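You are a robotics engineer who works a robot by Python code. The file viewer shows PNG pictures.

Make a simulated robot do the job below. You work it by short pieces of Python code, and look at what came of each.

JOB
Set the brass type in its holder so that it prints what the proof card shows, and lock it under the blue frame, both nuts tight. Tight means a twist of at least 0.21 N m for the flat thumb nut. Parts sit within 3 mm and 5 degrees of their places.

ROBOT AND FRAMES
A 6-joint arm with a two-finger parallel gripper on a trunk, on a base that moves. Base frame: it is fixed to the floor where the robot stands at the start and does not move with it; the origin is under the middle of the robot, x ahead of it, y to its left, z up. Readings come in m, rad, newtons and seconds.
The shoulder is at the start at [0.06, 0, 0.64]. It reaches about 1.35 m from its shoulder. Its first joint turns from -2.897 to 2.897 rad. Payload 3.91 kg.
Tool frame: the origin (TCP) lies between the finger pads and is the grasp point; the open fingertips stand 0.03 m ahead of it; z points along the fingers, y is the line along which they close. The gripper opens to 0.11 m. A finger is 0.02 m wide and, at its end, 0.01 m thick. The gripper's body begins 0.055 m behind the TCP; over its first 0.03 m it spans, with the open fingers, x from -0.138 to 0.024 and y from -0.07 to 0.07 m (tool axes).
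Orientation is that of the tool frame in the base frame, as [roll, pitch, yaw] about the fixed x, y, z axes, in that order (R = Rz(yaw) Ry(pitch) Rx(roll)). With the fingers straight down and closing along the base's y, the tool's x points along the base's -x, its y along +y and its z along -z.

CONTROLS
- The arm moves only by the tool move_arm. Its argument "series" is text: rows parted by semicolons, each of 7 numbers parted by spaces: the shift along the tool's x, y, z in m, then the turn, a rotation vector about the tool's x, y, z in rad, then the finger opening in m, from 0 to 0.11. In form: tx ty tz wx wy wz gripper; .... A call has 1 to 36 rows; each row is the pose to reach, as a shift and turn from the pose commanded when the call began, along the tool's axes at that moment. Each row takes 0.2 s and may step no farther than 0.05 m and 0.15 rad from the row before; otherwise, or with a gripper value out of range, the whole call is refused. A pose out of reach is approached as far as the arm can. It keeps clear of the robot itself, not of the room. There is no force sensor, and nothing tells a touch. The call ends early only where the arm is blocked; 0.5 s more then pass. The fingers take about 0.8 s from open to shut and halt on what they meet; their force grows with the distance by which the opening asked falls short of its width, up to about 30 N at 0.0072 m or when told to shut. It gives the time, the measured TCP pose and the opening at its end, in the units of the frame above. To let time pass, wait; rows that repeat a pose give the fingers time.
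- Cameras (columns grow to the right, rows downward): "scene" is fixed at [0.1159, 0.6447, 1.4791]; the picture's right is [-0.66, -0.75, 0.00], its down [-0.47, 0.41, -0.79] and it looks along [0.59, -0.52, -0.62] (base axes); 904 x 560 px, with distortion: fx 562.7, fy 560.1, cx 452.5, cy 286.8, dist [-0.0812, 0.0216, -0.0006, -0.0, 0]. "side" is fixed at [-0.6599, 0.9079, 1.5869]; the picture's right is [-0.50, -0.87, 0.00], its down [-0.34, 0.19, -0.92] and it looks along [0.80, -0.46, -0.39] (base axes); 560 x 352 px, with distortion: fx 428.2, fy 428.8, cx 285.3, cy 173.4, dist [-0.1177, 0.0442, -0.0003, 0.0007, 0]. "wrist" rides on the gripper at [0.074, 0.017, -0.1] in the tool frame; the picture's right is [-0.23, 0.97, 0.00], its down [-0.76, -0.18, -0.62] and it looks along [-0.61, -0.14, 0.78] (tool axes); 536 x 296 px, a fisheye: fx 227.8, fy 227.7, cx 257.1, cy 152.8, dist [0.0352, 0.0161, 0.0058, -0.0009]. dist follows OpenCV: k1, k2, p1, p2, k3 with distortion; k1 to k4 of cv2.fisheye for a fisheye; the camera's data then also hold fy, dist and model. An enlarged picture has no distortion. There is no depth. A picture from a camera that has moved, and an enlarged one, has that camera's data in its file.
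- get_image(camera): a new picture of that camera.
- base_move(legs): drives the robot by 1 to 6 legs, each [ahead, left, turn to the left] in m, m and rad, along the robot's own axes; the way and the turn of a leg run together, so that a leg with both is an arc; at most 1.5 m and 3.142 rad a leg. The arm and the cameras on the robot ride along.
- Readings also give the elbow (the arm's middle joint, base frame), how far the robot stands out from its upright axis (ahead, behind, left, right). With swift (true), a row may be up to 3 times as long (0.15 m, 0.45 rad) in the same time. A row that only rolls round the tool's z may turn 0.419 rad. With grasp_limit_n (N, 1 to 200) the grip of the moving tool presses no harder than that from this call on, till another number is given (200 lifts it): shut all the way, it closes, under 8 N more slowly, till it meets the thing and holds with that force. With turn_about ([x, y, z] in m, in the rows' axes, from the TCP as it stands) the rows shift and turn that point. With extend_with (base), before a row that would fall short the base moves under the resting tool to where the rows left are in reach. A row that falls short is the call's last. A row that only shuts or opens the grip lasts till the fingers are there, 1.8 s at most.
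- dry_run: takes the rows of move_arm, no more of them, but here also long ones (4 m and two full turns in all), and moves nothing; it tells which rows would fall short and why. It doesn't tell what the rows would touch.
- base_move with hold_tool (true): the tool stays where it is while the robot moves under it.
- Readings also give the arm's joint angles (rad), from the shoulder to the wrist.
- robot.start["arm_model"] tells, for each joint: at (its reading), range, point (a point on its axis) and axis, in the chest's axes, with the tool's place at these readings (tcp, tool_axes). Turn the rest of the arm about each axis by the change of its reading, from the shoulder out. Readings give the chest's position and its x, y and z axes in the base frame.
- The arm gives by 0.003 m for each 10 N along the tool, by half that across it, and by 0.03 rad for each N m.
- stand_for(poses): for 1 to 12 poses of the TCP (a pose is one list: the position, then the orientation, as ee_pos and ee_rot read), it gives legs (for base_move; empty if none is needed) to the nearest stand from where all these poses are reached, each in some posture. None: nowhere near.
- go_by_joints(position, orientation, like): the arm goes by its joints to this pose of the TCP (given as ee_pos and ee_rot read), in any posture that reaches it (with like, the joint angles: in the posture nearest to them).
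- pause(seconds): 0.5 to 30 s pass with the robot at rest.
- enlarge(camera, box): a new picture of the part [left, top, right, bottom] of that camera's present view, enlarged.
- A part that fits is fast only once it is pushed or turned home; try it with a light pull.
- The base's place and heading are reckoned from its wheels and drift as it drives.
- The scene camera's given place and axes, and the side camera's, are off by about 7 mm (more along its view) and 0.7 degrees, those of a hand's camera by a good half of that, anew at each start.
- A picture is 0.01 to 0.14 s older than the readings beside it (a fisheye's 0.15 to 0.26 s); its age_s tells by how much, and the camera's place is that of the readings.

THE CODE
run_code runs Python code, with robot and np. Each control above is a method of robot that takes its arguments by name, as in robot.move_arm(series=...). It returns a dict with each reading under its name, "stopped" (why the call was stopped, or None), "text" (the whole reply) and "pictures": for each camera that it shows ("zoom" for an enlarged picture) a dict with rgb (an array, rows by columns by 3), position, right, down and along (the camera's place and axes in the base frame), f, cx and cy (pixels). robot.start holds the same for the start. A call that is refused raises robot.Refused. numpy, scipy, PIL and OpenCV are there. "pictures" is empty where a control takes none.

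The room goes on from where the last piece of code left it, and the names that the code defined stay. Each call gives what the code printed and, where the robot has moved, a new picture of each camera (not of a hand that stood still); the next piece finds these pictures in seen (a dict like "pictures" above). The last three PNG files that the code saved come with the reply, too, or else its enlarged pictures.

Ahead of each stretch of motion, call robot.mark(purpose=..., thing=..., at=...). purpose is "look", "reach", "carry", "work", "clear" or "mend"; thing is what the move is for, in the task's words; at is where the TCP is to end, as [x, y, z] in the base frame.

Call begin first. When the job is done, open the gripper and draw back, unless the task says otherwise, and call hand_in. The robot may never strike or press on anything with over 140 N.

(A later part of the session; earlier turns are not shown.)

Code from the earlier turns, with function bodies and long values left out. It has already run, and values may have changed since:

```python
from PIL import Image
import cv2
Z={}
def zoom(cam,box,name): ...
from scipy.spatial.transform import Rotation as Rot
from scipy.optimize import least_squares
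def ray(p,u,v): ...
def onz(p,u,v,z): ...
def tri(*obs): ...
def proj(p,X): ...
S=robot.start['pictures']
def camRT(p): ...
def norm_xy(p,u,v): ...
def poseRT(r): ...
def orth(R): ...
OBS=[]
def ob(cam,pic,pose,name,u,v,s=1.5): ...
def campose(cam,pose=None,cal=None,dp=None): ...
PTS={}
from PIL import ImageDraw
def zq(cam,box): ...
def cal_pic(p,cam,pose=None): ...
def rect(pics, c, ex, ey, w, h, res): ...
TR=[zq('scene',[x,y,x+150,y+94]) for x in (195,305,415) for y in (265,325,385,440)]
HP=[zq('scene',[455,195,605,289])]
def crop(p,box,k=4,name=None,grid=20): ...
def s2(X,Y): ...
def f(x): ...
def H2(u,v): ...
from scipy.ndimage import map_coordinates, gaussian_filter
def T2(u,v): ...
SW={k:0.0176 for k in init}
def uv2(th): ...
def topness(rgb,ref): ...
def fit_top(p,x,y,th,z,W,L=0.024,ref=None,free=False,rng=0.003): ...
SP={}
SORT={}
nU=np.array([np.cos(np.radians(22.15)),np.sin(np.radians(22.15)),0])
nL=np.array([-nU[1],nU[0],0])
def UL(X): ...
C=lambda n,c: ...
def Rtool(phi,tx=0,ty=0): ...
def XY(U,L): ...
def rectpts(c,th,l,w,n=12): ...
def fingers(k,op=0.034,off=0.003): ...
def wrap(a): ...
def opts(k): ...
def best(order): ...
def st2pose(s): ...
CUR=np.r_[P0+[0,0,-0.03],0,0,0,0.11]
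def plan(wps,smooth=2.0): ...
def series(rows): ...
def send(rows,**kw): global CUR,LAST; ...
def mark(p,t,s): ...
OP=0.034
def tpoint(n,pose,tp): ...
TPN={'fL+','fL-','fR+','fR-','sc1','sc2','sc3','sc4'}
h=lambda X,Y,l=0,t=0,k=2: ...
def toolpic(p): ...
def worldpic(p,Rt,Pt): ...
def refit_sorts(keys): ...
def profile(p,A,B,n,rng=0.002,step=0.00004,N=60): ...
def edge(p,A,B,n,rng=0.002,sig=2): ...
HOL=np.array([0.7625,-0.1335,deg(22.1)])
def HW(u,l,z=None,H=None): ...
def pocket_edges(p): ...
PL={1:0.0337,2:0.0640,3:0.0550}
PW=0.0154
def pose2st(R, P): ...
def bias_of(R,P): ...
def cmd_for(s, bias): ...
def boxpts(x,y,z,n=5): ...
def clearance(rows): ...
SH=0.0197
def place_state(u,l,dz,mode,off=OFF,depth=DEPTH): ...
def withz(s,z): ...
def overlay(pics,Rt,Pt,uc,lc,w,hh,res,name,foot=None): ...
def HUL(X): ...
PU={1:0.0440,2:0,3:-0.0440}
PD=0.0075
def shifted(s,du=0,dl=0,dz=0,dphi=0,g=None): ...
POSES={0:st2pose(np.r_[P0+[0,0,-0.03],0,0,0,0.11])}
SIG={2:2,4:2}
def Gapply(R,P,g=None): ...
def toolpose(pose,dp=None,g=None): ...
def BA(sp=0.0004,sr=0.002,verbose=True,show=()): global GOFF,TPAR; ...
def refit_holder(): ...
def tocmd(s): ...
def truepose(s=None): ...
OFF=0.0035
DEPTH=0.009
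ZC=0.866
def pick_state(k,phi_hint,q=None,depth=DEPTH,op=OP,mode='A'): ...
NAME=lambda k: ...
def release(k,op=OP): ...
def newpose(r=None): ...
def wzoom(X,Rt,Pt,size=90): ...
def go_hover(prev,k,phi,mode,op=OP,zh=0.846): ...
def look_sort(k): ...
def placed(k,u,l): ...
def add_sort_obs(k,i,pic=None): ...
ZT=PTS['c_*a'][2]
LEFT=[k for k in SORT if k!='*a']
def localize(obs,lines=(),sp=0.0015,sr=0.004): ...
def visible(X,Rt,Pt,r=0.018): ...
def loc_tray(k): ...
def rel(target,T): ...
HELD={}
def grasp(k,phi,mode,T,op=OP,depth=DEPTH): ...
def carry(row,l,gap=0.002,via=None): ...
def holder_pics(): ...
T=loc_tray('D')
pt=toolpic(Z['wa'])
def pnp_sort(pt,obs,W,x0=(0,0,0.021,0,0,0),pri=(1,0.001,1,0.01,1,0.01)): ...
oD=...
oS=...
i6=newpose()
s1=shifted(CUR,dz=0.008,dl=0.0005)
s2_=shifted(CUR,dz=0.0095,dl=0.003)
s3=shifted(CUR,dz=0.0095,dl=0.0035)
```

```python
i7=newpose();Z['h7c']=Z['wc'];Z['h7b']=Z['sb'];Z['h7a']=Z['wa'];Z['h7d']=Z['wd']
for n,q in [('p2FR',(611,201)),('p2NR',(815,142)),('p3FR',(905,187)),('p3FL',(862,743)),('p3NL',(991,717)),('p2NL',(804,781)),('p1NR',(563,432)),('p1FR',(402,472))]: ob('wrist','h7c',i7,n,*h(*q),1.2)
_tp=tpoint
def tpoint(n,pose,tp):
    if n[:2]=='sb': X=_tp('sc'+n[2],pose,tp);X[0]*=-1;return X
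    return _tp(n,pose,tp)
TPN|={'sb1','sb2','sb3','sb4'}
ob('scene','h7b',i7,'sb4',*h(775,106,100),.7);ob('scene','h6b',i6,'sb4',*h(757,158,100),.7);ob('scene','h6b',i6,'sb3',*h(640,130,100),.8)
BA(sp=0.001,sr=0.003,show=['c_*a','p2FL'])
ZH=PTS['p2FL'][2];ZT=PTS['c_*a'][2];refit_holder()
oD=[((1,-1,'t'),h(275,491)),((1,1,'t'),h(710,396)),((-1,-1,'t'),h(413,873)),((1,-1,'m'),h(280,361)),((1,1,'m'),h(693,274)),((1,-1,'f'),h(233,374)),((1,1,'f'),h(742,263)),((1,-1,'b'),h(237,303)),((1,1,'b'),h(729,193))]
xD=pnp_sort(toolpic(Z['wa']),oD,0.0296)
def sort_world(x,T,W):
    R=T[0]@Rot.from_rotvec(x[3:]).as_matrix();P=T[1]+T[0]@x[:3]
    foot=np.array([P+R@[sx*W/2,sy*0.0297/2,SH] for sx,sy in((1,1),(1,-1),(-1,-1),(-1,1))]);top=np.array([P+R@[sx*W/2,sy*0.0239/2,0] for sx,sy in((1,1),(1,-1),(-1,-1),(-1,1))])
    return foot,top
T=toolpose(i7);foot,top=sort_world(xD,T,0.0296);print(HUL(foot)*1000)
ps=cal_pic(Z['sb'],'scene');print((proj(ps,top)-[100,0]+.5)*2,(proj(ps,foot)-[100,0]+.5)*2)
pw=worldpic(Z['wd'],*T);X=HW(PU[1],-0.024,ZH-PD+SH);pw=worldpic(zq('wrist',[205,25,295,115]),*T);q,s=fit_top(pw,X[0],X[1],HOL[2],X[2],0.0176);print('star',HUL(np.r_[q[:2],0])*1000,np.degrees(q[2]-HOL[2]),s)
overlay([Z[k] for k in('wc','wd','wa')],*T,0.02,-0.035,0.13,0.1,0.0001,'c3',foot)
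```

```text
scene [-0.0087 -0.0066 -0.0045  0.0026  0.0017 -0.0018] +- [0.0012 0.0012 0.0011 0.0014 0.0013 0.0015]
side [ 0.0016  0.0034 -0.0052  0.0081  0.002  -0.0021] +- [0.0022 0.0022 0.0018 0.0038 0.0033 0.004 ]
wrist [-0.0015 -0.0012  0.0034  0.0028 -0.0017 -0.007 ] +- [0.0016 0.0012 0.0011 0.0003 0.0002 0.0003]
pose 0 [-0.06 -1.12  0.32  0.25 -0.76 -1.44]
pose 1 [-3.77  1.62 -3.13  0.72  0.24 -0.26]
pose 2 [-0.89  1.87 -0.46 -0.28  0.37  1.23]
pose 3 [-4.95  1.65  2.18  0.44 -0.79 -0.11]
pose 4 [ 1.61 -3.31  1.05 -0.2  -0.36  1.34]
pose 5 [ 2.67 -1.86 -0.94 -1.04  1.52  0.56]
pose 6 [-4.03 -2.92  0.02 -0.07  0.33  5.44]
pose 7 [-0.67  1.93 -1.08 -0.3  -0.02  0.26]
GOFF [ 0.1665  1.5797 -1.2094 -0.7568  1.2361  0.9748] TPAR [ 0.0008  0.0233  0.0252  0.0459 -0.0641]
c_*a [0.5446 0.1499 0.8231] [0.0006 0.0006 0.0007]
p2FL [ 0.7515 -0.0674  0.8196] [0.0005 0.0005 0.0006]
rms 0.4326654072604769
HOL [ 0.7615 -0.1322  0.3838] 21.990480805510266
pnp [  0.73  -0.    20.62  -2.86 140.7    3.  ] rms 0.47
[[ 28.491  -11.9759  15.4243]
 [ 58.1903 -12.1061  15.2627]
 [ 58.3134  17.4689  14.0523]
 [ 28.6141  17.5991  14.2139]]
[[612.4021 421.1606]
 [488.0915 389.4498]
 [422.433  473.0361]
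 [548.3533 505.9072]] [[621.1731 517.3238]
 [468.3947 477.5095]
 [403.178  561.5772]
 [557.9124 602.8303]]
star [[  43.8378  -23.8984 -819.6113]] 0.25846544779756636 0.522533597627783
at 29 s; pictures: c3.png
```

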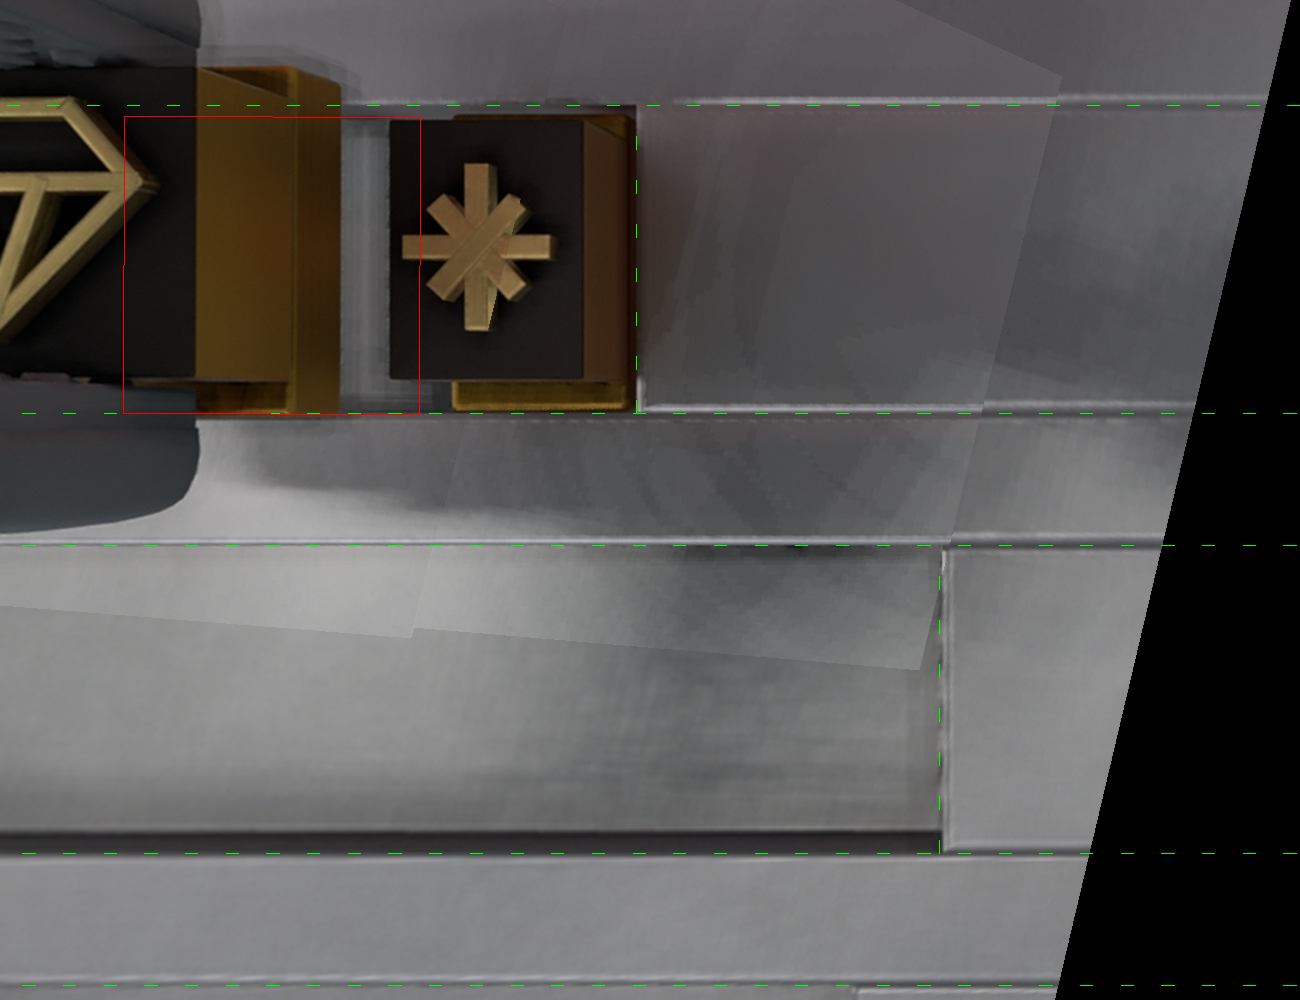

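```python
PLACED={'*a':(1,-0.0239,0.0176)}
GMASK=np.zeros((296,536),np.uint8)
cv2.fillPoly(GMASK,[np.array([(0,296),(0,250),(112,195),(186,184),(200,140),(222,104),(238,98),(285,88),(300,100),(332,166),(410,152),(440,190),(536,230),(536,296)])],1)
def seen_ok(X,T,pic,extra_mask=None):
    pw=worldpic(S['wrist'],*T);uv=proj(pw,X);u=np.clip(uv[:,0].round().astype(int),0,535);v=np.clip(uv[:,1].round().astype(int),0,295)
    ok=(GMASK if extra_mask is None else extra_mask)[v,u]==0
    q=proj(worldpic(pic,*T),X);ok&=(q>8).all(1)&(q<528).all(1)
    o=pw['position']
    for t in np.linspace(0,0.15,16):
        Y=HUL(X+(o-X)*t)
        for k,(row,l,w) in PLACED.items():
            ok&=~((np.abs(Y[:,1]-l)<w/2+0.002)&(np.abs(Y[:,0]-PU[row])<np.where(Y[:,2]<0.001,0.017,0.0145))&(Y[:,2]<0.016))
    return ok
def seam(p,A,B,n,rng):
    s,v=profile(p,A,B,n,rng+0.0012,0.00005);g=v.mean(1);best=None;W=15
    sc=[]
    for i in range(W+8,len(s)-W-8):
        lo,hi=g[i-W-8:i-W].mean(),g[i+W+1:i+W+9].mean();seg=g[i-W:i+W+1]
        dev=np.maximum(0,np.maximum(seg-max(lo,hi),min(lo,hi)-seg));sc.append((dev.sum()-0.5*abs(lo-hi)*0,i,dev))
    m,i,dev=max(sc,key=lambda t:t[0])
    for _ in range(3):
        w=np.minimum(dev,0.5*dev.max());c=int(round((w*np.arange(i-W,i+W+1)).sum()/(w.sum()+1e-9)));cc=(w*s[i-W:i+W+1]).sum()/(w.sum()+1e-9)
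        j=min(max(c-W-8,0),len(sc)-1);m,i,dev=sc[j]
    return cc,dev.max()
def dark_edge(p,A,B,n,rng,sign):
    # step where brightness rises along sign*n
    s,v=profile(p,A,B,n,rng,0.00005);g=sign*gaussian_filter(v.mean(1),2.5,order=1);i=np.argmax(g[2:-2])+2
    return s[i],g[i]*6
def loc_holder(pics,T0=None,mask=None,verbose=True,fixed=None):
    T=T0 or truepose();a,b=uv2(HOL[2])
    for it,rng in enumerate((0.003,0.0012,0.0008)):
        lines=[];info=[];cam=HUL(worldpic(S['wrist'],*T)['position'])[0]
        def add(kind,A,B,n,sg,sign=0):
            X=A+(B-A)*np.linspace(0,1,5)[:,None];X=np.vstack([X+n*0.0025,X-n*0.0025])
            for p in pics:
                if seen_ok(X,T,p,mask).all():
                    pw=worldpic(p,*T);d,c=seam(pw,A,B,n,rng) if kind=='s' else dark_edge(pw,A,B,n,rng,sign)
                    if c>8:
                        M=(A+B)/2;lines.append((norm_xy(p,*proj(pw,M+n*d)[0]),M,n,sg));info.append((kind,tuple((HUL(M)[0]*1000).round().astype(int).tolist()),round(d*1000,2)))
                    return
        for k in (1,2,3):
            for s in (1,-1):
                u=PU[k]+s*PW
                for e in (1,-1):
                    for l0 in np.arange(PL[k]+0.004,0.106,0.015):
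                        if abs(u)<0.02 and l0>0.085: continue
                        add('s',HW(u,e*l0),HW(u,e*(l0+0.012)),a,0.00025)
                if (u-cam[0])*s>0.022:
                    for l0 in np.arange(-PL[k]+0.005,PL[k]-0.016,0.02):
                        add('t',HW(u+s*0.0002,l0),HW(u+s*0.0002,l0+0.012),a,0.0003,s)
                        add('b',HW(u,l0,ZH-PD),HW(u,l0+0.012,ZH-PD),a,0.0003,-s)
                l=s*PL[k]
                if (l-cam[1])*s>0.03:
                    add('t',HW(PU[k]-.007,l+s*0.0002),HW(PU[k]+.007,l+s*0.0002),b,0.0003,s)
                    add('b',HW(PU[k]-.007,l,ZH-PD),HW(PU[k]+.007,l,ZH-PD),b,0.0004,-s)
                else: add('s',HW(PU[k]-.007,l+s*0.0002),HW(PU[k]+.007,l+s*0.0002),b,0.0004)
        T=_loc(lines,T0 or truepose(),fixed)
    if verbose: print(info)
    R0_,P0_=T0 or truepose();print('  shift mm',((T[1]-P0_)*1000).round(2),'mrad',(Rot.from_matrix(T[0]@R0_.T).as_rotvec()*1000).round(1),'n',len(lines),'rms',np.round(np.std([i[2] for i in info]),2))
    return T
def _loc(lines,T0,fixed=None,sp=0.002,sr=0.004):
    Rc,Pc=camRT(toolpic(S['wrist']))
    def pose(x): return Rot.from_rotvec(x[:3]).as_matrix()@T0[0],T0[1]+x[3:]
    def f(x):
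        R,P=pose(x);r=[x[:3]/sr,x[3:]/sp]
        for xy,X,n,s in lines:
            d=R@Rc@np.r_[xy,1];o=P+R@Pc;Y=o+d*(X[2]-o[2])/d[2];r.append([(Y-X)@n/s])
        return np.concatenate(r)
    return pose(least_squares(f,np.zeros(6),x_scale=0.001,loss='cauchy',f_scale=2.5).x)
def tipUL(T): return HUL(T[1]+0.04*T[0][:,2])[0]*1000
DM=GMASK.copy();cv2.fillPoly(DM,[np.array([(228,92),(282,80),(290,140),(240,150)])],1)
T7=loc_holder([Z['h7d'],Z['h7a'],Z['h7c']],mask=DM);print(tipUL(T7),tipUL(toolpose(i7)))
_P=PLACED;PLACED={}
T3=loc_holder([Z['h3d'],Z['h3a'],Z['h3f'],Z['h3e'],Z['h3c']],Gapply(*POSES[3]));print(tipUL(T3),tipUL(toolpose(3)))
PLACED=_P
```

```text
[('s', (59, -44, 0), np.float64(-0.01)), ('s', (59, -59, 0), np.float64(-0.04)), ('s', (59, -74, 0), np.float64(0.21)), ('s', (29, -44, 0), np.float64(0.24)), ('s', (29, -59, 0), np.float64(0.22)), ('s', (29, -74, 0), np.float64(-0.4)), ('s', (15, -74, 0), np.float64(-0.25)), ('s', (-15, 74, 0), np.float64(-0.13)), ('s', (-15, 89, 0), np.float64(-0.05)), ('t', (-16, -53, 0), np.float64(-0.25)), ('b', (-15, -53, -7), np.float64(0.1)), ('t', (-16, -33, 0), np.float64(-0.2)), ('b', (-15, -33, -7), np.float64(0.1)), ('t', (-16, -13, 0), np.float64(-0.2)), ('b', (-15, -13, -7), np.float64(0.1)), ('t', (-16, 7, 0), np.float64(-0.1)), ('b', (-15, 7, -7), np.float64(0.05)), ('t', (-16, 27, 0), np.float64(0.0)), ('b', (-15, 27, -7), np.float64(0.0)), ('t', (-16, 47, 0), np.float64(-0.15)), ('b', (-15, 47, -7), np.float64(0.35)), ('s', (-29, 65, 0), np.float64(-0.06)), ('s', (-29, 80, 0), np.float64(-0.07)), ('s', (-29, -65, 0), np.float64(-0.02)), ('t', (-44, 55, 0), np.float64(0.0)), ('s', (-59, 65, 0), np.float64(-0.0)), ('s', (-59, 80, 0), np.float64(-0.04)), ('s', (-59, 95, 0), np.float64(-0.09)), ('b', (-59, -4, -7), np.float64(0.3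)), ('t', (-60, 16, 0), np.float64(0.0)), ('b', (-59, 16, -7), np.float64(0.3)), ('t', (-60, 36, 0), np.float64(0.05)), ('b', (-59, 36, -7), np.float64(0.3))]
  shift mm [-0.32  0.08 -0.55] mrad [-2.1  6.2 -3.3] n 33 rms 0.18
[43.3128  6.3185 14.4011] [43.4639  6.2085 15.2119]
[('s', (59, 44, 0), np.float64(0.11)), ('s', (59, 59, 0), np.float64(0.09)), ('s', (44, 34, 0), np.float64(0.09)), ('s', (29, 44, 0), np.float64(0.1)), ('s', (29, 59, 0), np.float64(0.1)), ('t', (28, -3, 0), np.float64(-0.4)), ('b', (29, -3, -7), np.float64(0.2)), ('t', (28, 17, 0), np.float64(-0.35)), ('b', (29, 17, -7), np.float64(0.15)), ('s', (0, 64, 0), np.float64(-0.1)), ('s', (-15, 74, 0), np.float64(-0.03)), ('t', (-16, -33, 0), np.float64(0.0)), ('b', (-15, -33, -7), np.float64(0.05)), ('t', (-16, -13, 0), np.float64(0.0)), ('b', (-15, -13, -7), np.float64(0.1)), ('t', (-16, 7, 0), np.float64(-0.1)), ('b', (-15, 7, -7), np.float64(0.05)), ('t', (-16, 27, 0), np.float64(-0.3)), ('b', (-15, 27, -7), np.float64(0.1)), ('t', (-16, 47, 0), np.float64(-0.25)), ('b', (-15, 47, -7), np.float64(0.15)), ('s', (-29, 65, 0), np.float64(-0.19)), ('s', (-44, 55, 0), np.float64(-0.41)), ('t', (-60, -44, 0), np.float64(-0.15)), ('t', (-60, -24, 0), np.float64(-0.1)), ('b', (-59, -24, -7), np.float64(0.1)), ('t', (-60, -4, 0), np.float64(-0.05)), ('b', (-59, -4, -7), np.float64(0.15)), ('t', (-60, 16, 0), np.float64(-0.05)), ('b', (-59, 16, -7), np.float64(0.15)), ('t', (-60, 36, 0), np.float64(-0.05)), ('b', (-59, 36, -7), np.float64(0.2)), ('t', (-44, -55, 0), np.float64(0.25))]
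  shift mm [ 0.49 -0.44  0.22] mrad [-3.9  1.8  0.8] n 33 rms 0.18
[ 44.1191 -23.0998   4.653 ] [ 43.9346 -23.441    4.3255]
at 29 s; pictures: none, as the robot has not moved
```

```python
def want(x,u,l,zb,T):
    # command that puts the held sort's bottom centre at (u,l,zb), level and square
    Rs=Rtool(HOL[2]+(-np.pi/2 if HELD['mode']=='A' else np.pi/2));Ps=HW(u,l,ZH+zb+SH)
    R=Rs@Rot.from_rotvec(x[3:]).as_matrix().T;P=Ps-R@x[:3]
    d=pose2st(R,P)-pose2st(*T);d[3]=wrap(d[3]);s=CUR.copy();s[:4]+=d[:4]
    s[4:6]+=np.where(np.abs(d[4:6])>0.012,d[4:6],0);return s
def report(x,T,W):
    foot,top=sort_world(x,T,W);f=HUL(foot)*1000;c=f.mean(0);print('foot centre',c.round(2),'yaw mrad',round(1000*(f[0,1]+f[3,1]-f[1,1]-f[2,1])/(f[0,0]+f[3,0]-f[1,0]-f[2,0]),1),'z',f[:,2].round(1));return foot
xD[4]=0.145;report(xD,T7,0.0296)
A=want(xD,PU[1],0.0035,0.003,T7);mid=(CUR+A)/2;mid[:2]=A[:2];m0=(CUR*2+A)/3;m0[2]=CUR[2]-0.001
mark('carry',NAME('D'),withz(A,A[2]-0.0105));send([m0,mid,withz(A,A[2]+0.002),A])
holder_pics();T=loc_holder([Z['wd'],Z['wa'],Z['wc']],mask=DM,verbose=False);foot=report(xD,T,0.0296)
crop(Z['wa'],[0,0,536,536],2,'c1',50)
overlay([Z[k] for k in('wc','wd','wa')],*T,0.03,-0.025,0.11,0.07,0.0001,'c3',foot)
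```

```text
foot centre [43.24  2.77 13.93] yaw mrad -6.6 z [14.7 14.4 13.1 13.4]
t=30.2 n=4 err mm [-0.1  0.9  1.5] mrad [-0.2 -1.8 -0.2] w=0.0237 q6=-2.182 stop=None
  shift mm [0.02 0.75 0.97] mrad [-1.8  3.4 -1.4] n 30 rms 0.19
foot centre [44.57  3.97  4.52] yaw mrad 2.5 z [4.6 4.4 4.4 4.6]
at 30 s; pictures: scene, wrist, side, c1.png, c3.png
```

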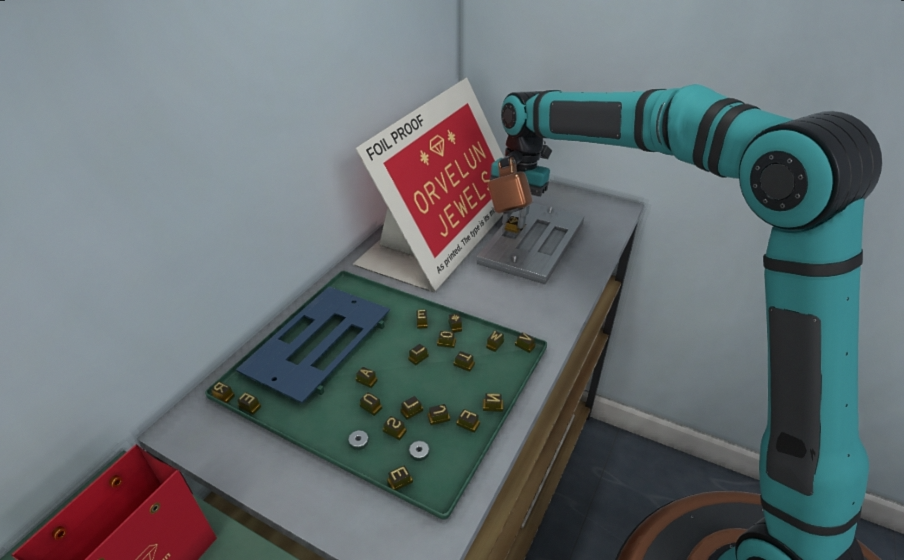

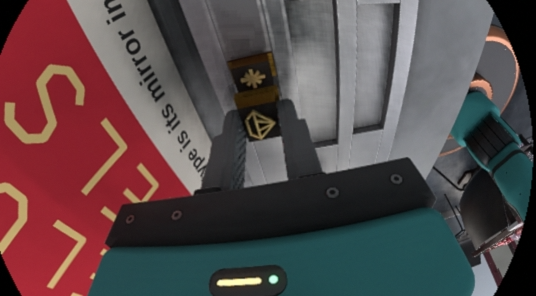

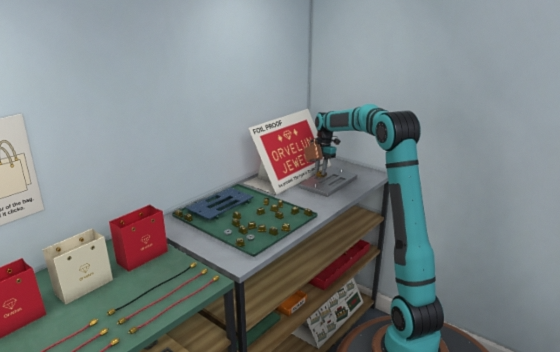

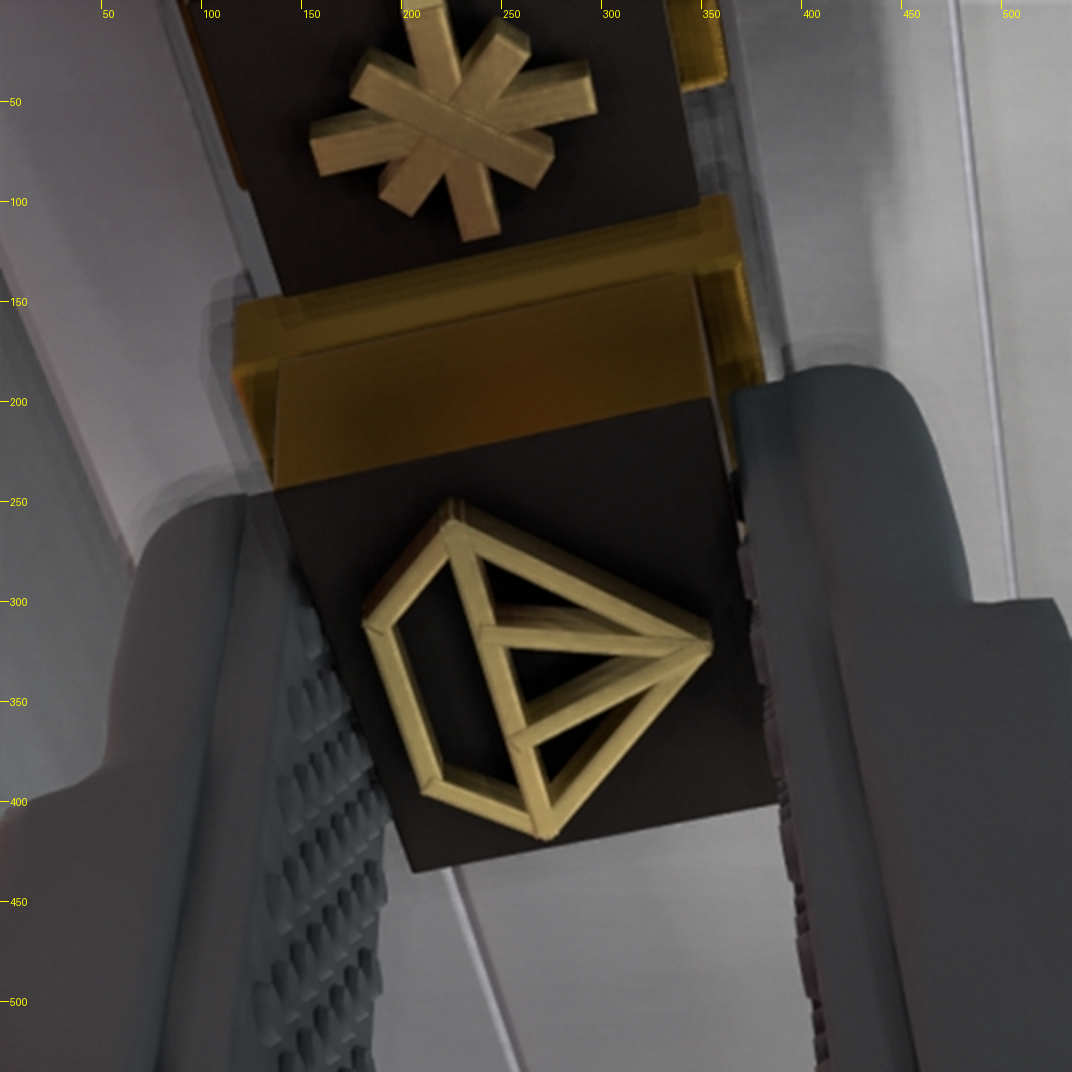

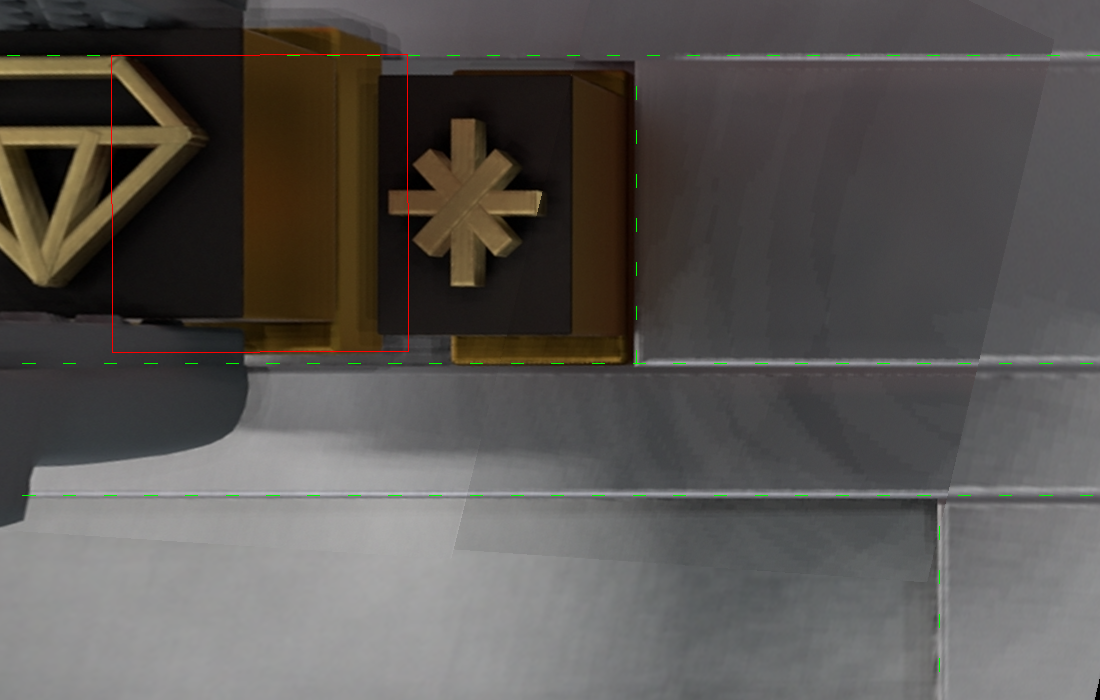

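```python
def plot_profiles(items,name):
    im=Image.new('RGB',(1000,180*((len(items)+3)//4)),(255,255,255));d=ImageDraw.Draw(im)
    for i,(lab,s,g) in enumerate(items):
        x0,y0=(i%4)*250,(i//4)*180;lo,hi=g.min(),g.max()
        for t in (-1,-.5,0,.5,1): d.line([(x0+125+t*60,y0+15),(x0+125+t*60,y0+170)],fill=(255,150,150) if t==0 else (220,220,220))
        d.line([(x0+125+a*60000,y0+165-(v-lo)/(hi-lo)*140) for a,v in zip(s,g)],fill=(0,0,0));d.text((x0+5,y0+2),f'{lab} {lo:.0f}-{hi:.0f}',fill=(0,0,255))
    im.save(name+'.png')
items=[];a,b=uv2(HOL[2])
for nm,p,TT,sg in [('8',Z['wd'],T,-1),('7',Z['h7d'],toolpose(i7),-1),('3',Z['h3d'],T3,1)]:
    for u in (0.0594,0.0286):
        for l0 in (0.038,0.052):
            s,v=profile(worldpic(p,*TT),HW(u,sg*l0),HW(u,sg*(l0+0.012)),a,0.002);items.append((f'{nm} u{u} l{l0}',s,v.mean(1)))
    for u,l0,pp in ((0.0154,0.066,p),(0.0154,0.03,p),(0.0594,0.015,p),(0.0286,0.015,p)):
        s,v=profile(worldpic(pp,*TT),HW(u,sg*l0),HW(u,sg*(l0+0.012)),a,0.002);items.append((f'{nm} u{u} l{l0}',s,v.mean(1)))
plot_profiles(items,'c1');T8=T
```

```text
code36:7: RuntimeWarning: invalid value encountered in scalar divide
  d.line([(x0+125+a*60000,y0+165-(v-lo)/(hi-lo)*140) for a,v in zip(s,g)],fill=(0,0,0));d.text((x0+5,y0+2),f'{lab} {lo:.0f}-{hi:.0f}',fill=(0,0,255))
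at 30 s; pictures: c1.png
```

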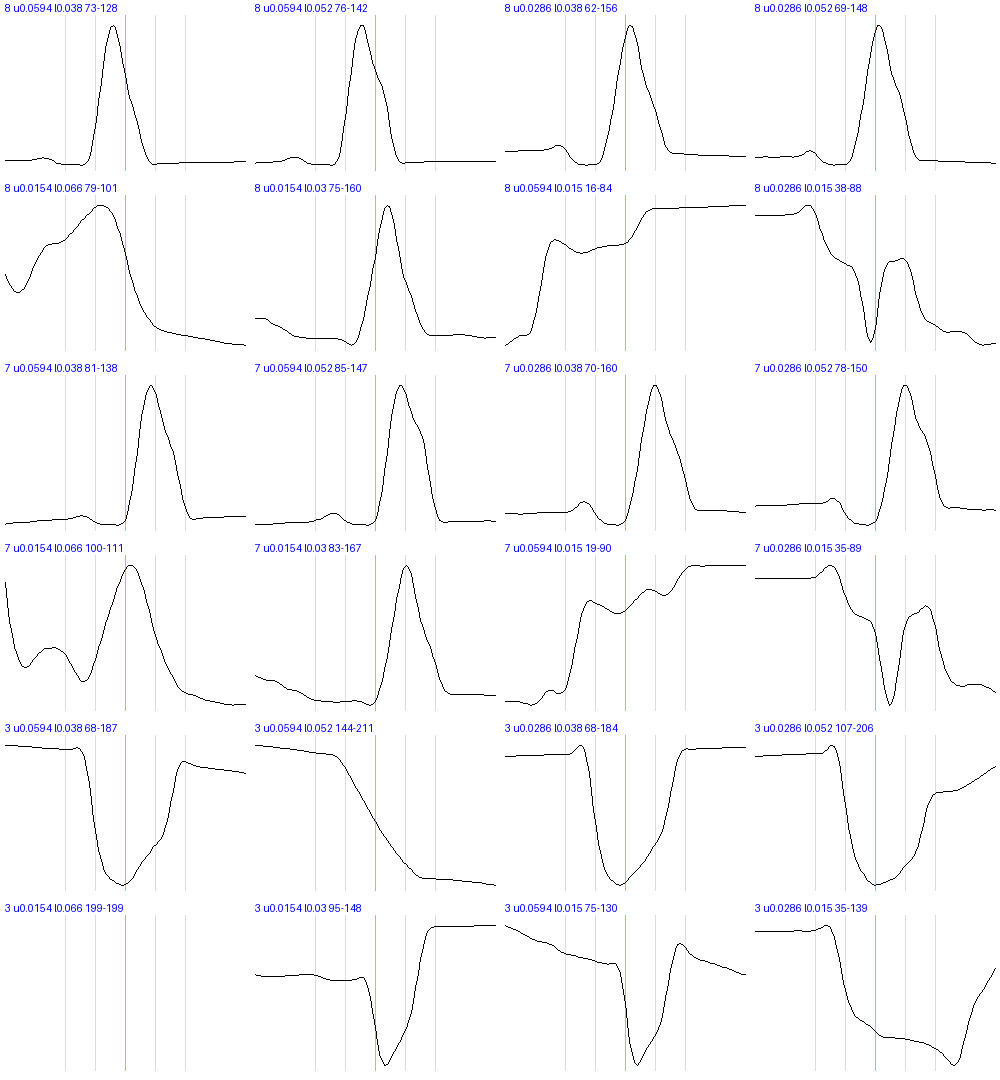

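```python
def seam(p,A,B,n,rng):
    s,v=profile(p,A,B,n,rng+0.0014,0.00005);g=v.mean(1);W=16;best=None
    for i in range(W+8,len(s)-W-8):
        lo,hi=g[i-W-8:i-W].mean(),g[i+W+1:i+W+9].mean();seg=g[i-W:i+W+1]
        for sg,dev in ((1,seg-max(lo,hi)),(-1,min(lo,hi)-seg)):
            m=(np.maximum(dev,0)*np.hanning(2*W+9)[4:-4]).sum()
            if best is None or m>best[0]: best=(m,i,sg,dev)
    m,i,sg,dev=best
    if dev.max()<=0: return 0,0
    on=np.where(dev>0.35*dev.max())[0];c=(s[i-W+on[0]]+s[i-W+on[-1]])/2;wd=(on[-1]-on[0]+1)*0.00005
    if wd>0.00105: return c,dev.max()
    if sg==1 and abs(n@nU)>0.9: return c-0.00036,dev.max()
    if abs(n@nL)>0.9: return c,dev.max()
    return c,0
PD=0.0078
for nm,pics,T0,m,pl in [('7',[Z['h7d'],Z['h7a'],Z['h7c']],Gapply(*POSES[i7]),DM,PLACED),('8',[Z['wd'],Z['wa'],Z['wc']],truepose(),DM,PLACED)]:
    T=loc_holder(pics,T0,mask=m,verbose=nm=='8');report(xD,T,0.0296)
A=want(xD,PU[1],0.0022,0.0018,T);print((A-CUR)*1000)
send([withz(A,(A[2]+CUR[2])/2),A])
holder_pics();T=loc_holder([Z['wd'],Z['wa'],Z['wc']],mask=DM,verbose=False);foot=report(xD,T,0.0296)
overlay([Z[k] for k in('wc','wd','wa')],*T,0.03,-0.025,0.11,0.07,0.0001,'c3',foot)
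```

```text
shift mm [-0.31 -0.27  0.07] mrad [ 0.4  3.  -3. ] n 25 rms 0.15
foot centre [43.28  2.49 14.55] yaw mrad -6.3 z [15.3 15.1 13.8 14. ]
[('s', (59, -44, 0), np.float64(-0.18)), ('s', (59, -59, 0), np.float64(-0.13)), ('s', (59, -74, 0), np.float64(0.09)), ('s', (29, -44, 0), np.float64(-0.01)), ('s', (29, -59, 0), np.float64(-0.01)), ('s', (29, -74, 0), np.float64(0.34)), ('t', (-16, -53, 0), np.float64(-0.15)), ('b', (-15, -53, -8), np.float64(0.1)), ('t', (-16, -33, 0), np.float64(-0.15)), ('b', (-15, -33, -8), np.float64(0.05)), ('t', (-16, -13, 0), np.float64(-0.15)), ('b', (-15, -13, -8), np.float64(0.1)), ('t', (-16, 7, 0), np.float64(-0.15)), ('b', (-15, 7, -8), np.float64(0.05)), ('t', (-16, 27, 0), np.float64(-0.1)), ('b', (-15, 27, -8), np.float64(0.05)), ('t', (-16, 47, 0), np.float64(-0.1)), ('b', (-15, 47, -8), np.float64(0.05)), ('s', (0, -64, 0), np.float64(-0.27)), ('t', (-44, 55, 0), np.float64(0.15)), ('b', (-59, 16, -8), np.float64(0.2)), ('t', (-60, 36, 0), np.float64(0.05)), ('b', (-59, 36, -8), np.float64(0.15))]
  shift mm [0.07 0.69 1.49] mrad [-1.4  0.9  0.3] n 23 rms 0.14
foot centre [44.68  3.87  5.04] yaw mrad 4.1 z [5.1 5.  4.9 5.1]
[-0.0399 -1.8351 -3.2324 -3.7718  0.      0.      0.    ]
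t=31.0 n=2 err mm [-2.4  0.7  1.1] mrad [-0.2 -1.8  3.6] w=0.0237 q6=-2.183 stop=None
  shift mm [-0.5   0.62  0.87] mrad [-1.  -0.4  2.9] n 24 rms 0.16
foot centre [43.44  2.33  1.18] yaw mrad 3.0 z [1.3 1.2 1.1 1.2]
at 31 s; pictures: scene, wrist, side, c3.png
```

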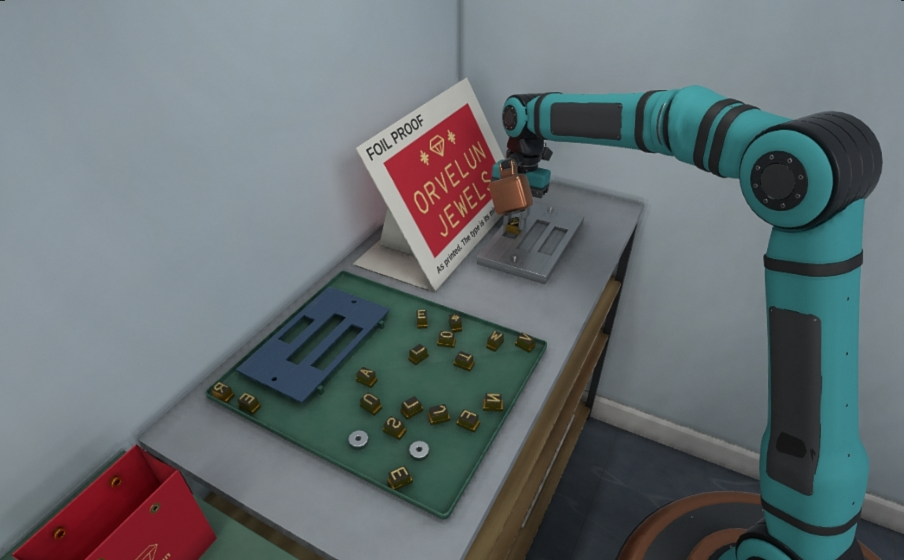

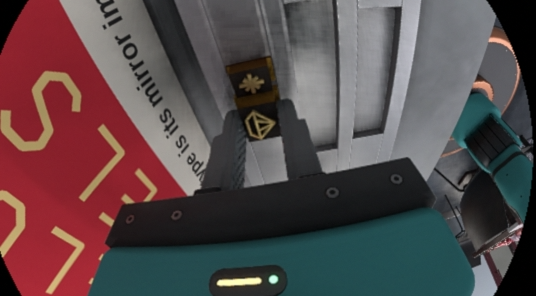

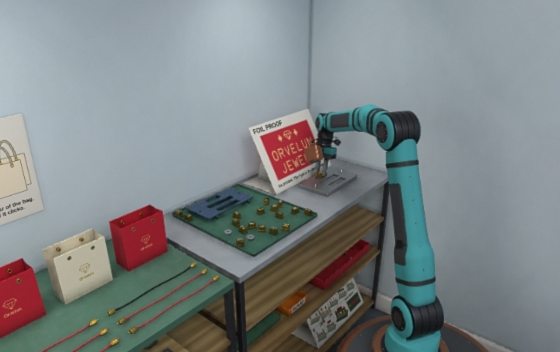

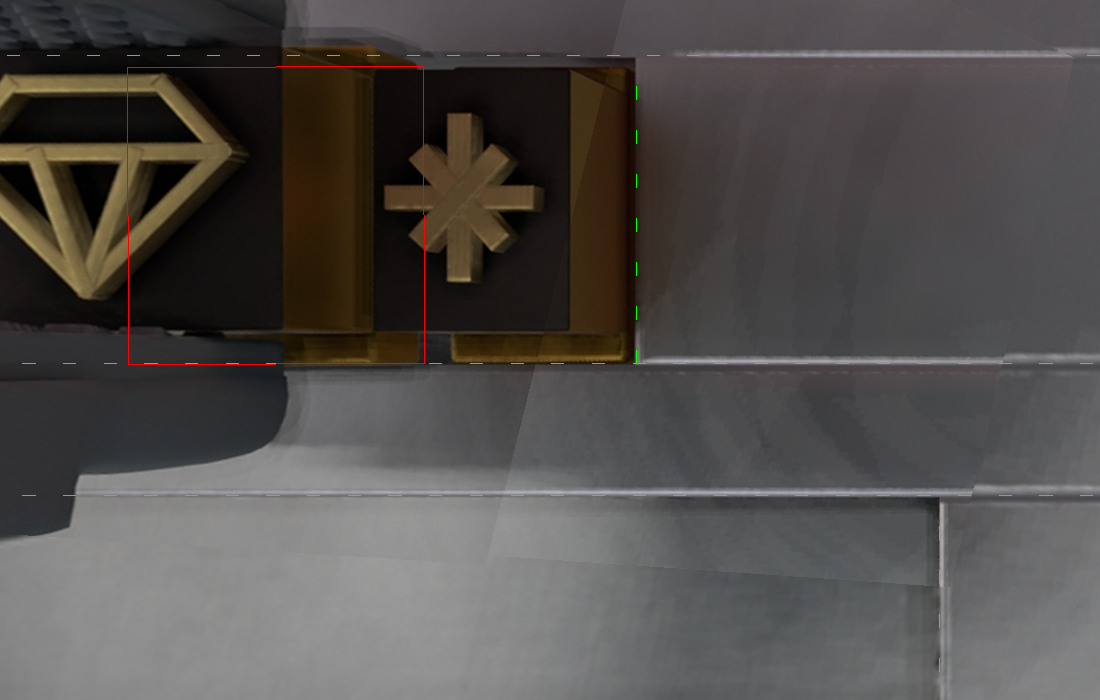

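```python
old={k:Z[k] for k in('wa','wd','wc')}
holder_pics()
for k in old:
    g0=cv2.cvtColor(old[k]['rgb'],cv2.COLOR_RGB2GRAY).astype(np.float32);g1=cv2.cvtColor(Z[k]['rgb'],cv2.COLOR_RGB2GRAY).astype(np.float32)
    print(k,np.abs(g0-g1).mean(),cv2.phaseCorrelate(g0[:260],g1[:260]),{q:(old[k][q],Z[k][q]) for q in('f','cx','cy','age_s')},old[k]['position'],Z[k]['position'])
T=loc_holder([Z['wd'],Z['wa'],Z['wc']],mask=DM,verbose=False);foot=report(xD,T,0.0296)
overlay([Z[k] for k in('wc','wd','wa')],*T,0.03,-0.025,0.11,0.07,0.0001,'c3',foot)
```

```text
wa 7.528044 ((0.0032126109685464144, 0.0021679470737012707), 0.965268505708671) {'f': (1288.0, 1288.0), 'cx': (250.1, 250.1), 'cy': (494.4, 494.4), 'age_s': (0.197, 0.197)} [ 0.8183 -0.2028  0.948 ] [ 0.8183 -0.2028  0.948 ]
wd 0.77949226 ((-0.010597022651211319, -0.016386001626273128), 0.9727370943715706) {'f': (1060.7, 1060.7), 'cx': (307.5, 307.5), 'cy': (835.3, 835.3), 'age_s': (0.197, 0.197)} [ 0.8183 -0.2028  0.948 ] [ 0.8183 -0.2028  0.948 ]
wc 3.5293775 ((-0.010798885367478306, 0.005055494925727544), 0.9867438374167443) {'f': (400.2, 400.2), 'cx': (260.1, 260.1), 'cy': (413.2, 413.2), 'age_s': (0.197, 0.197)} [ 0.8183 -0.2028  0.948 ] [ 0.8183 -0.2028  0.948 ]
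  shift mm [-0.5   0.62  0.87] mrad [-1.  -0.4  3. ] n 24 rms 0.16
foot centre [43.44  2.34  1.18] yaw mrad 3.1 z [1.3 1.2 1.1 1.2]
at 31 s; pictures: c3.png
```

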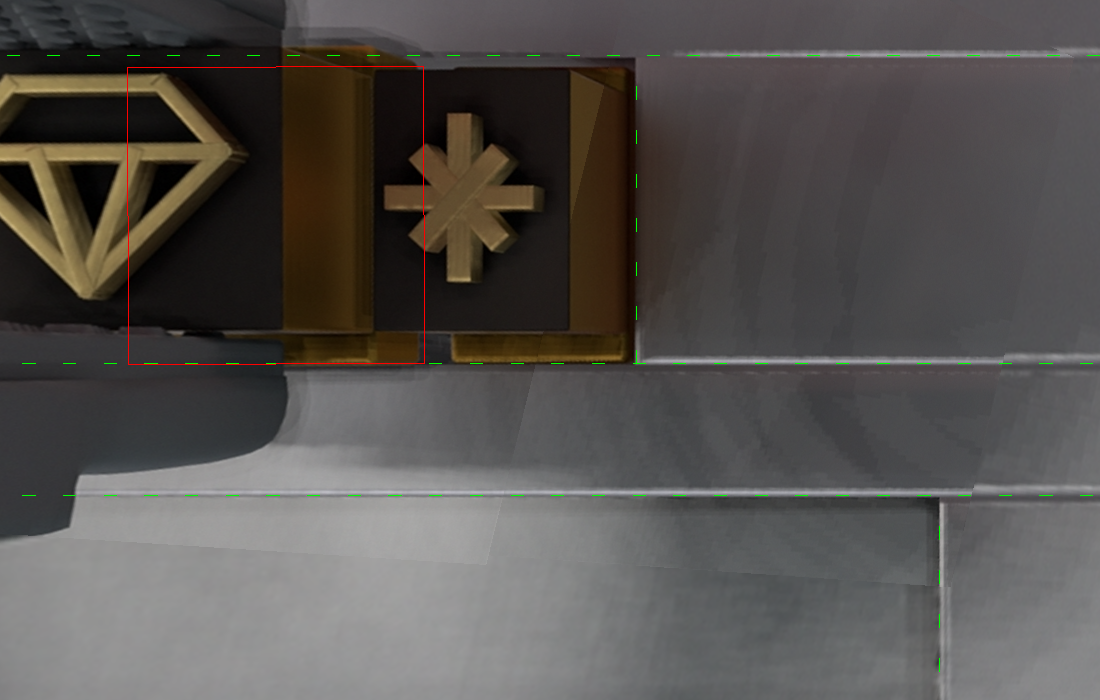

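```python
def regoff(lo,hi):
    # warp hi into lo's grid, report the shift in lo pixels
    H,W=lo['rgb'].shape[:2];u,v=np.meshgrid(np.arange(W),np.arange(H));k=hi['f']/lo['f']
    mu=((u-lo['cx'])*k+hi['cx']).astype(np.float32);mv=((v-lo['cy'])*k+hi['cy']).astype(np.float32)
    gh=cv2.GaussianBlur(cv2.cvtColor(hi['rgb'],cv2.COLOR_RGB2GRAY).astype(np.float32),(0,0),k*0.5)
    w=cv2.remap(gh,mu,mv,cv2.INTER_LINEAR);m=(mu>10)&(mv>10)&(mu<hi['rgb'].shape[1]-10)&(mv<hi['rgb'].shape[0]-10)
    ys,xs=np.where(m);sl=np.s_[ys.min():ys.max(),xs.min():xs.max()];gl=cv2.cvtColor(lo['rgb'],cv2.COLOR_RGB2GRAY).astype(np.float32)
    _,M=cv2.findTransformECC(w[sl].copy(),gl[sl].copy(),np.eye(2,3,dtype=np.float32),cv2.MOTION_TRANSLATION,(3,100,1e-6),None,3)
    print('k',round(k,2),'shift',M[:,2].round(3),'-> delta',(M[:,2]/(1-1/k)).round(2))
regoff(Z['wc'],Z['wa']);regoff(Z['wc'],Z['wd']);regoff(Z['h3c'],Z['h3a']);regoff(Z['h3c'],Z['h3d']);regoff(Z['h3c'],Z['h3e']);regoff(Z['tray'],Z['t1']);regoff(Z['tray'],Z['t4']);regoff(Z['g3'],Z['g6'])
```

```text
k 3.22 shift [-0.343 -0.351] -> delta [-0.5  -0.51]
k 2.65 shift [-0.684 -0.182] -> delta [-1.1  -0.29]
k 2.99 shift [-0.306 -0.438] -> delta [-0.46 -0.66]
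k 2.47 shift [-0.168 -0.185] -> delta [-0.28 -0.31]
k 2.68 shift [-0.31  -0.267] -> delta [-0.49 -0.43]
k 2.26 shift [-0.222 -0.2  ] -> delta [-0.4  -0.36]
k 2.22 shift [-0.263 -0.33 ] -> delta [-0.48 -0.6 ]
k 3.4 shift [-0.239 -0.295] -> delta [-0.34 -0.42]
at 31 s; pictures: none, as the robot has not moved
```

```python
fs=sorted({p['f'] for p in list(Z.values())+list(SP.values())})
new=[]
for cam,pose,n,xy,s in OBS:
    c=[f for f in fs for k in (0.6,0.7,0.8,1,1.2,1.5,2,3) if abs(k/f-s)<1e-12];f=c[0] if c else 1100
    new.append((cam,pose,n,xy+0.5/f,s))
OBS[:]=new
for p in {id(p):p for p in list(Z.values())+list(SP.values())+HP+TR}.values(): p['cx']-=0.5;p['cy']-=0.5
def zq(cam,box):
    p=robot.enlarge(camera=cam,box=[int(round(b)) for b in box])['pictures']['zoom'];p['cx']-=0.5;p['cy']-=0.5;return p
BA(sp=0.001,sr=0.003,show=['c_*a','p2FL']);ZH=PTS['p2FL'][2];ZT=PTS['c_*a'][2];refit_holder();refit_sorts(LEFT)
xD=pnp_sort(toolpic(Z['h7a']),oD,0.0296);xD[4]=0.145
def holder_pics():
    Z['wa']=zq('wrist',[215,70,305,160]);Z['wd']=zq('wrist',[205,0,295,90])
    Z['wx']=[zq('wrist',b) for b in ([285,0,375,90],[295,80,385,170],[125,0,215,90],[130,85,220,175])]
    return [Z['wd'],Z['wa']]+Z['wx']
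pics=holder_pics();T=loc_holder(pics,mask=DM,verbose=False);report(xD,T,0.0296)
A=want(xD,PU[1],0.0020,0.0,T);print((A-CUR)*1000)
send([withz(A,A[2]+0.0007),withz(A,A[2]-0.0008),withz(A,A[2]-0.003)])
pics=holder_pics();T=loc_holder(pics,mask=DM,verbose=False);foot=report(xD,T,0.0296)
if HUL(foot)[:,2].mean()<-0.0018:
    B=want(xD,PU[1],-0.0008,-PD-0.0003,T);m=B.copy();m[2]+=0.002;m0=(m+CUR)/2
    send([m0,m,B]);pics=holder_pics();T=loc_holder(pics,mask=DM,verbose=False);foot=report(xD,T,0.0296)
overlay(pics[::-1],*T,0.03,-0.025,0.11,0.07,0.0001,'c3',foot);crop(Z['wa'],[0,0,536,536],2,'c1',50)
```

```text
scene [-0.0084 -0.0067 -0.0045  0.0026  0.0017 -0.002 ] +- [0.0012 0.0012 0.0011 0.0014 0.0013 0.0015]
side [ 0.0015  0.0036 -0.0053  0.0087  0.0025 -0.0016] +- [0.0022 0.0022 0.0018 0.0038 0.0033 0.004 ]
wrist [-0.0012 -0.0014  0.0032  0.0028 -0.0017 -0.007 ] +- [0.0016 0.0012 0.0011 0.0003 0.0002 0.0003]
pose 0 [-0.4  -1.19  0.57  0.26 -0.77 -1.47]
pose 1 [-3.76  1.54 -3.06  0.73  0.26 -0.24]
pose 2 [-0.84  1.91 -0.47 -0.27  0.39  1.23]
pose 3 [-4.73  1.73  1.99  0.38 -0.72 -0.09]
pose 4 [ 1.81 -3.22  0.85 -0.26 -0.3   1.37]
pose 5 [ 2.63 -1.79 -0.95 -1.07  1.53  0.59]
pose 6 [-3.97 -2.98 -0.12  0.01  0.24  5.38]
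pose 7 [-0.64  1.86 -1.18 -0.23 -0.1   0.2 ]
GOFF [ 0.0801  1.5489 -1.1648 -0.7699  1.233   0.9743] TPAR [ 0.0008  0.0233  0.0252  0.0459 -0.0641]
c_*a [0.5446 0.15   0.8232] [0.0006 0.0006 0.0007]
p2FL [ 0.7515 -0.0674  0.8196] [0.0005 0.0005 0.0006]
rms 0.4349689582321098
  big ('scene', 0, 'fNL') [-2.0025 -0.4377]
HOL [ 0.7615 -0.1323  0.3838] 21.992662386990517
pnp [  0.74  -0.03  20.66  -2.8  140.61   2.74] rms 0.48
  shift mm [-0.33  0.44  0.72] mrad [-0.7  0.3  4. ] n 20 rms 0.15
foot centre [43.53  2.13  0.98] yaw mrad 4.3 z [1.1 0.9 0.9 1. ]
[ 0.4597  0.0312 -0.9763 -3.9854  0.      0.      0.    ]
t=31.9 n=3 err mm [-2.8  0.3  1.4] mrad [ 1.3 -0.2 -0.3] w=0.0237 q6=-2.18 stop=None
  shift mm [-0.7   0.46  0.68] mrad [-1.7 -0.8  0.5] n 19 rms 0.14
foot centre [43.65  2.1  -3.05] yaw mrad -3.2 z [-3.  -3.1 -3.1 -3. ]
t=33.0 n=3 err mm [-2.3  2.   1.3] mrad [ 1.3 -0.2 -3.7] w=0.0237 q6=-2.182 stop=None
  shift mm [-0.92  1.16  0.76] mrad [-1.   0.3 -2.4] n 19 rms 0.13
foot centre [43.99 -0.05 -8.01] yaw mrad -2.6 z [-7.9 -8.1 -8.1 -8. ]
at 33 s; pictures: scene, wrist, side, c3.png, c1.png
```

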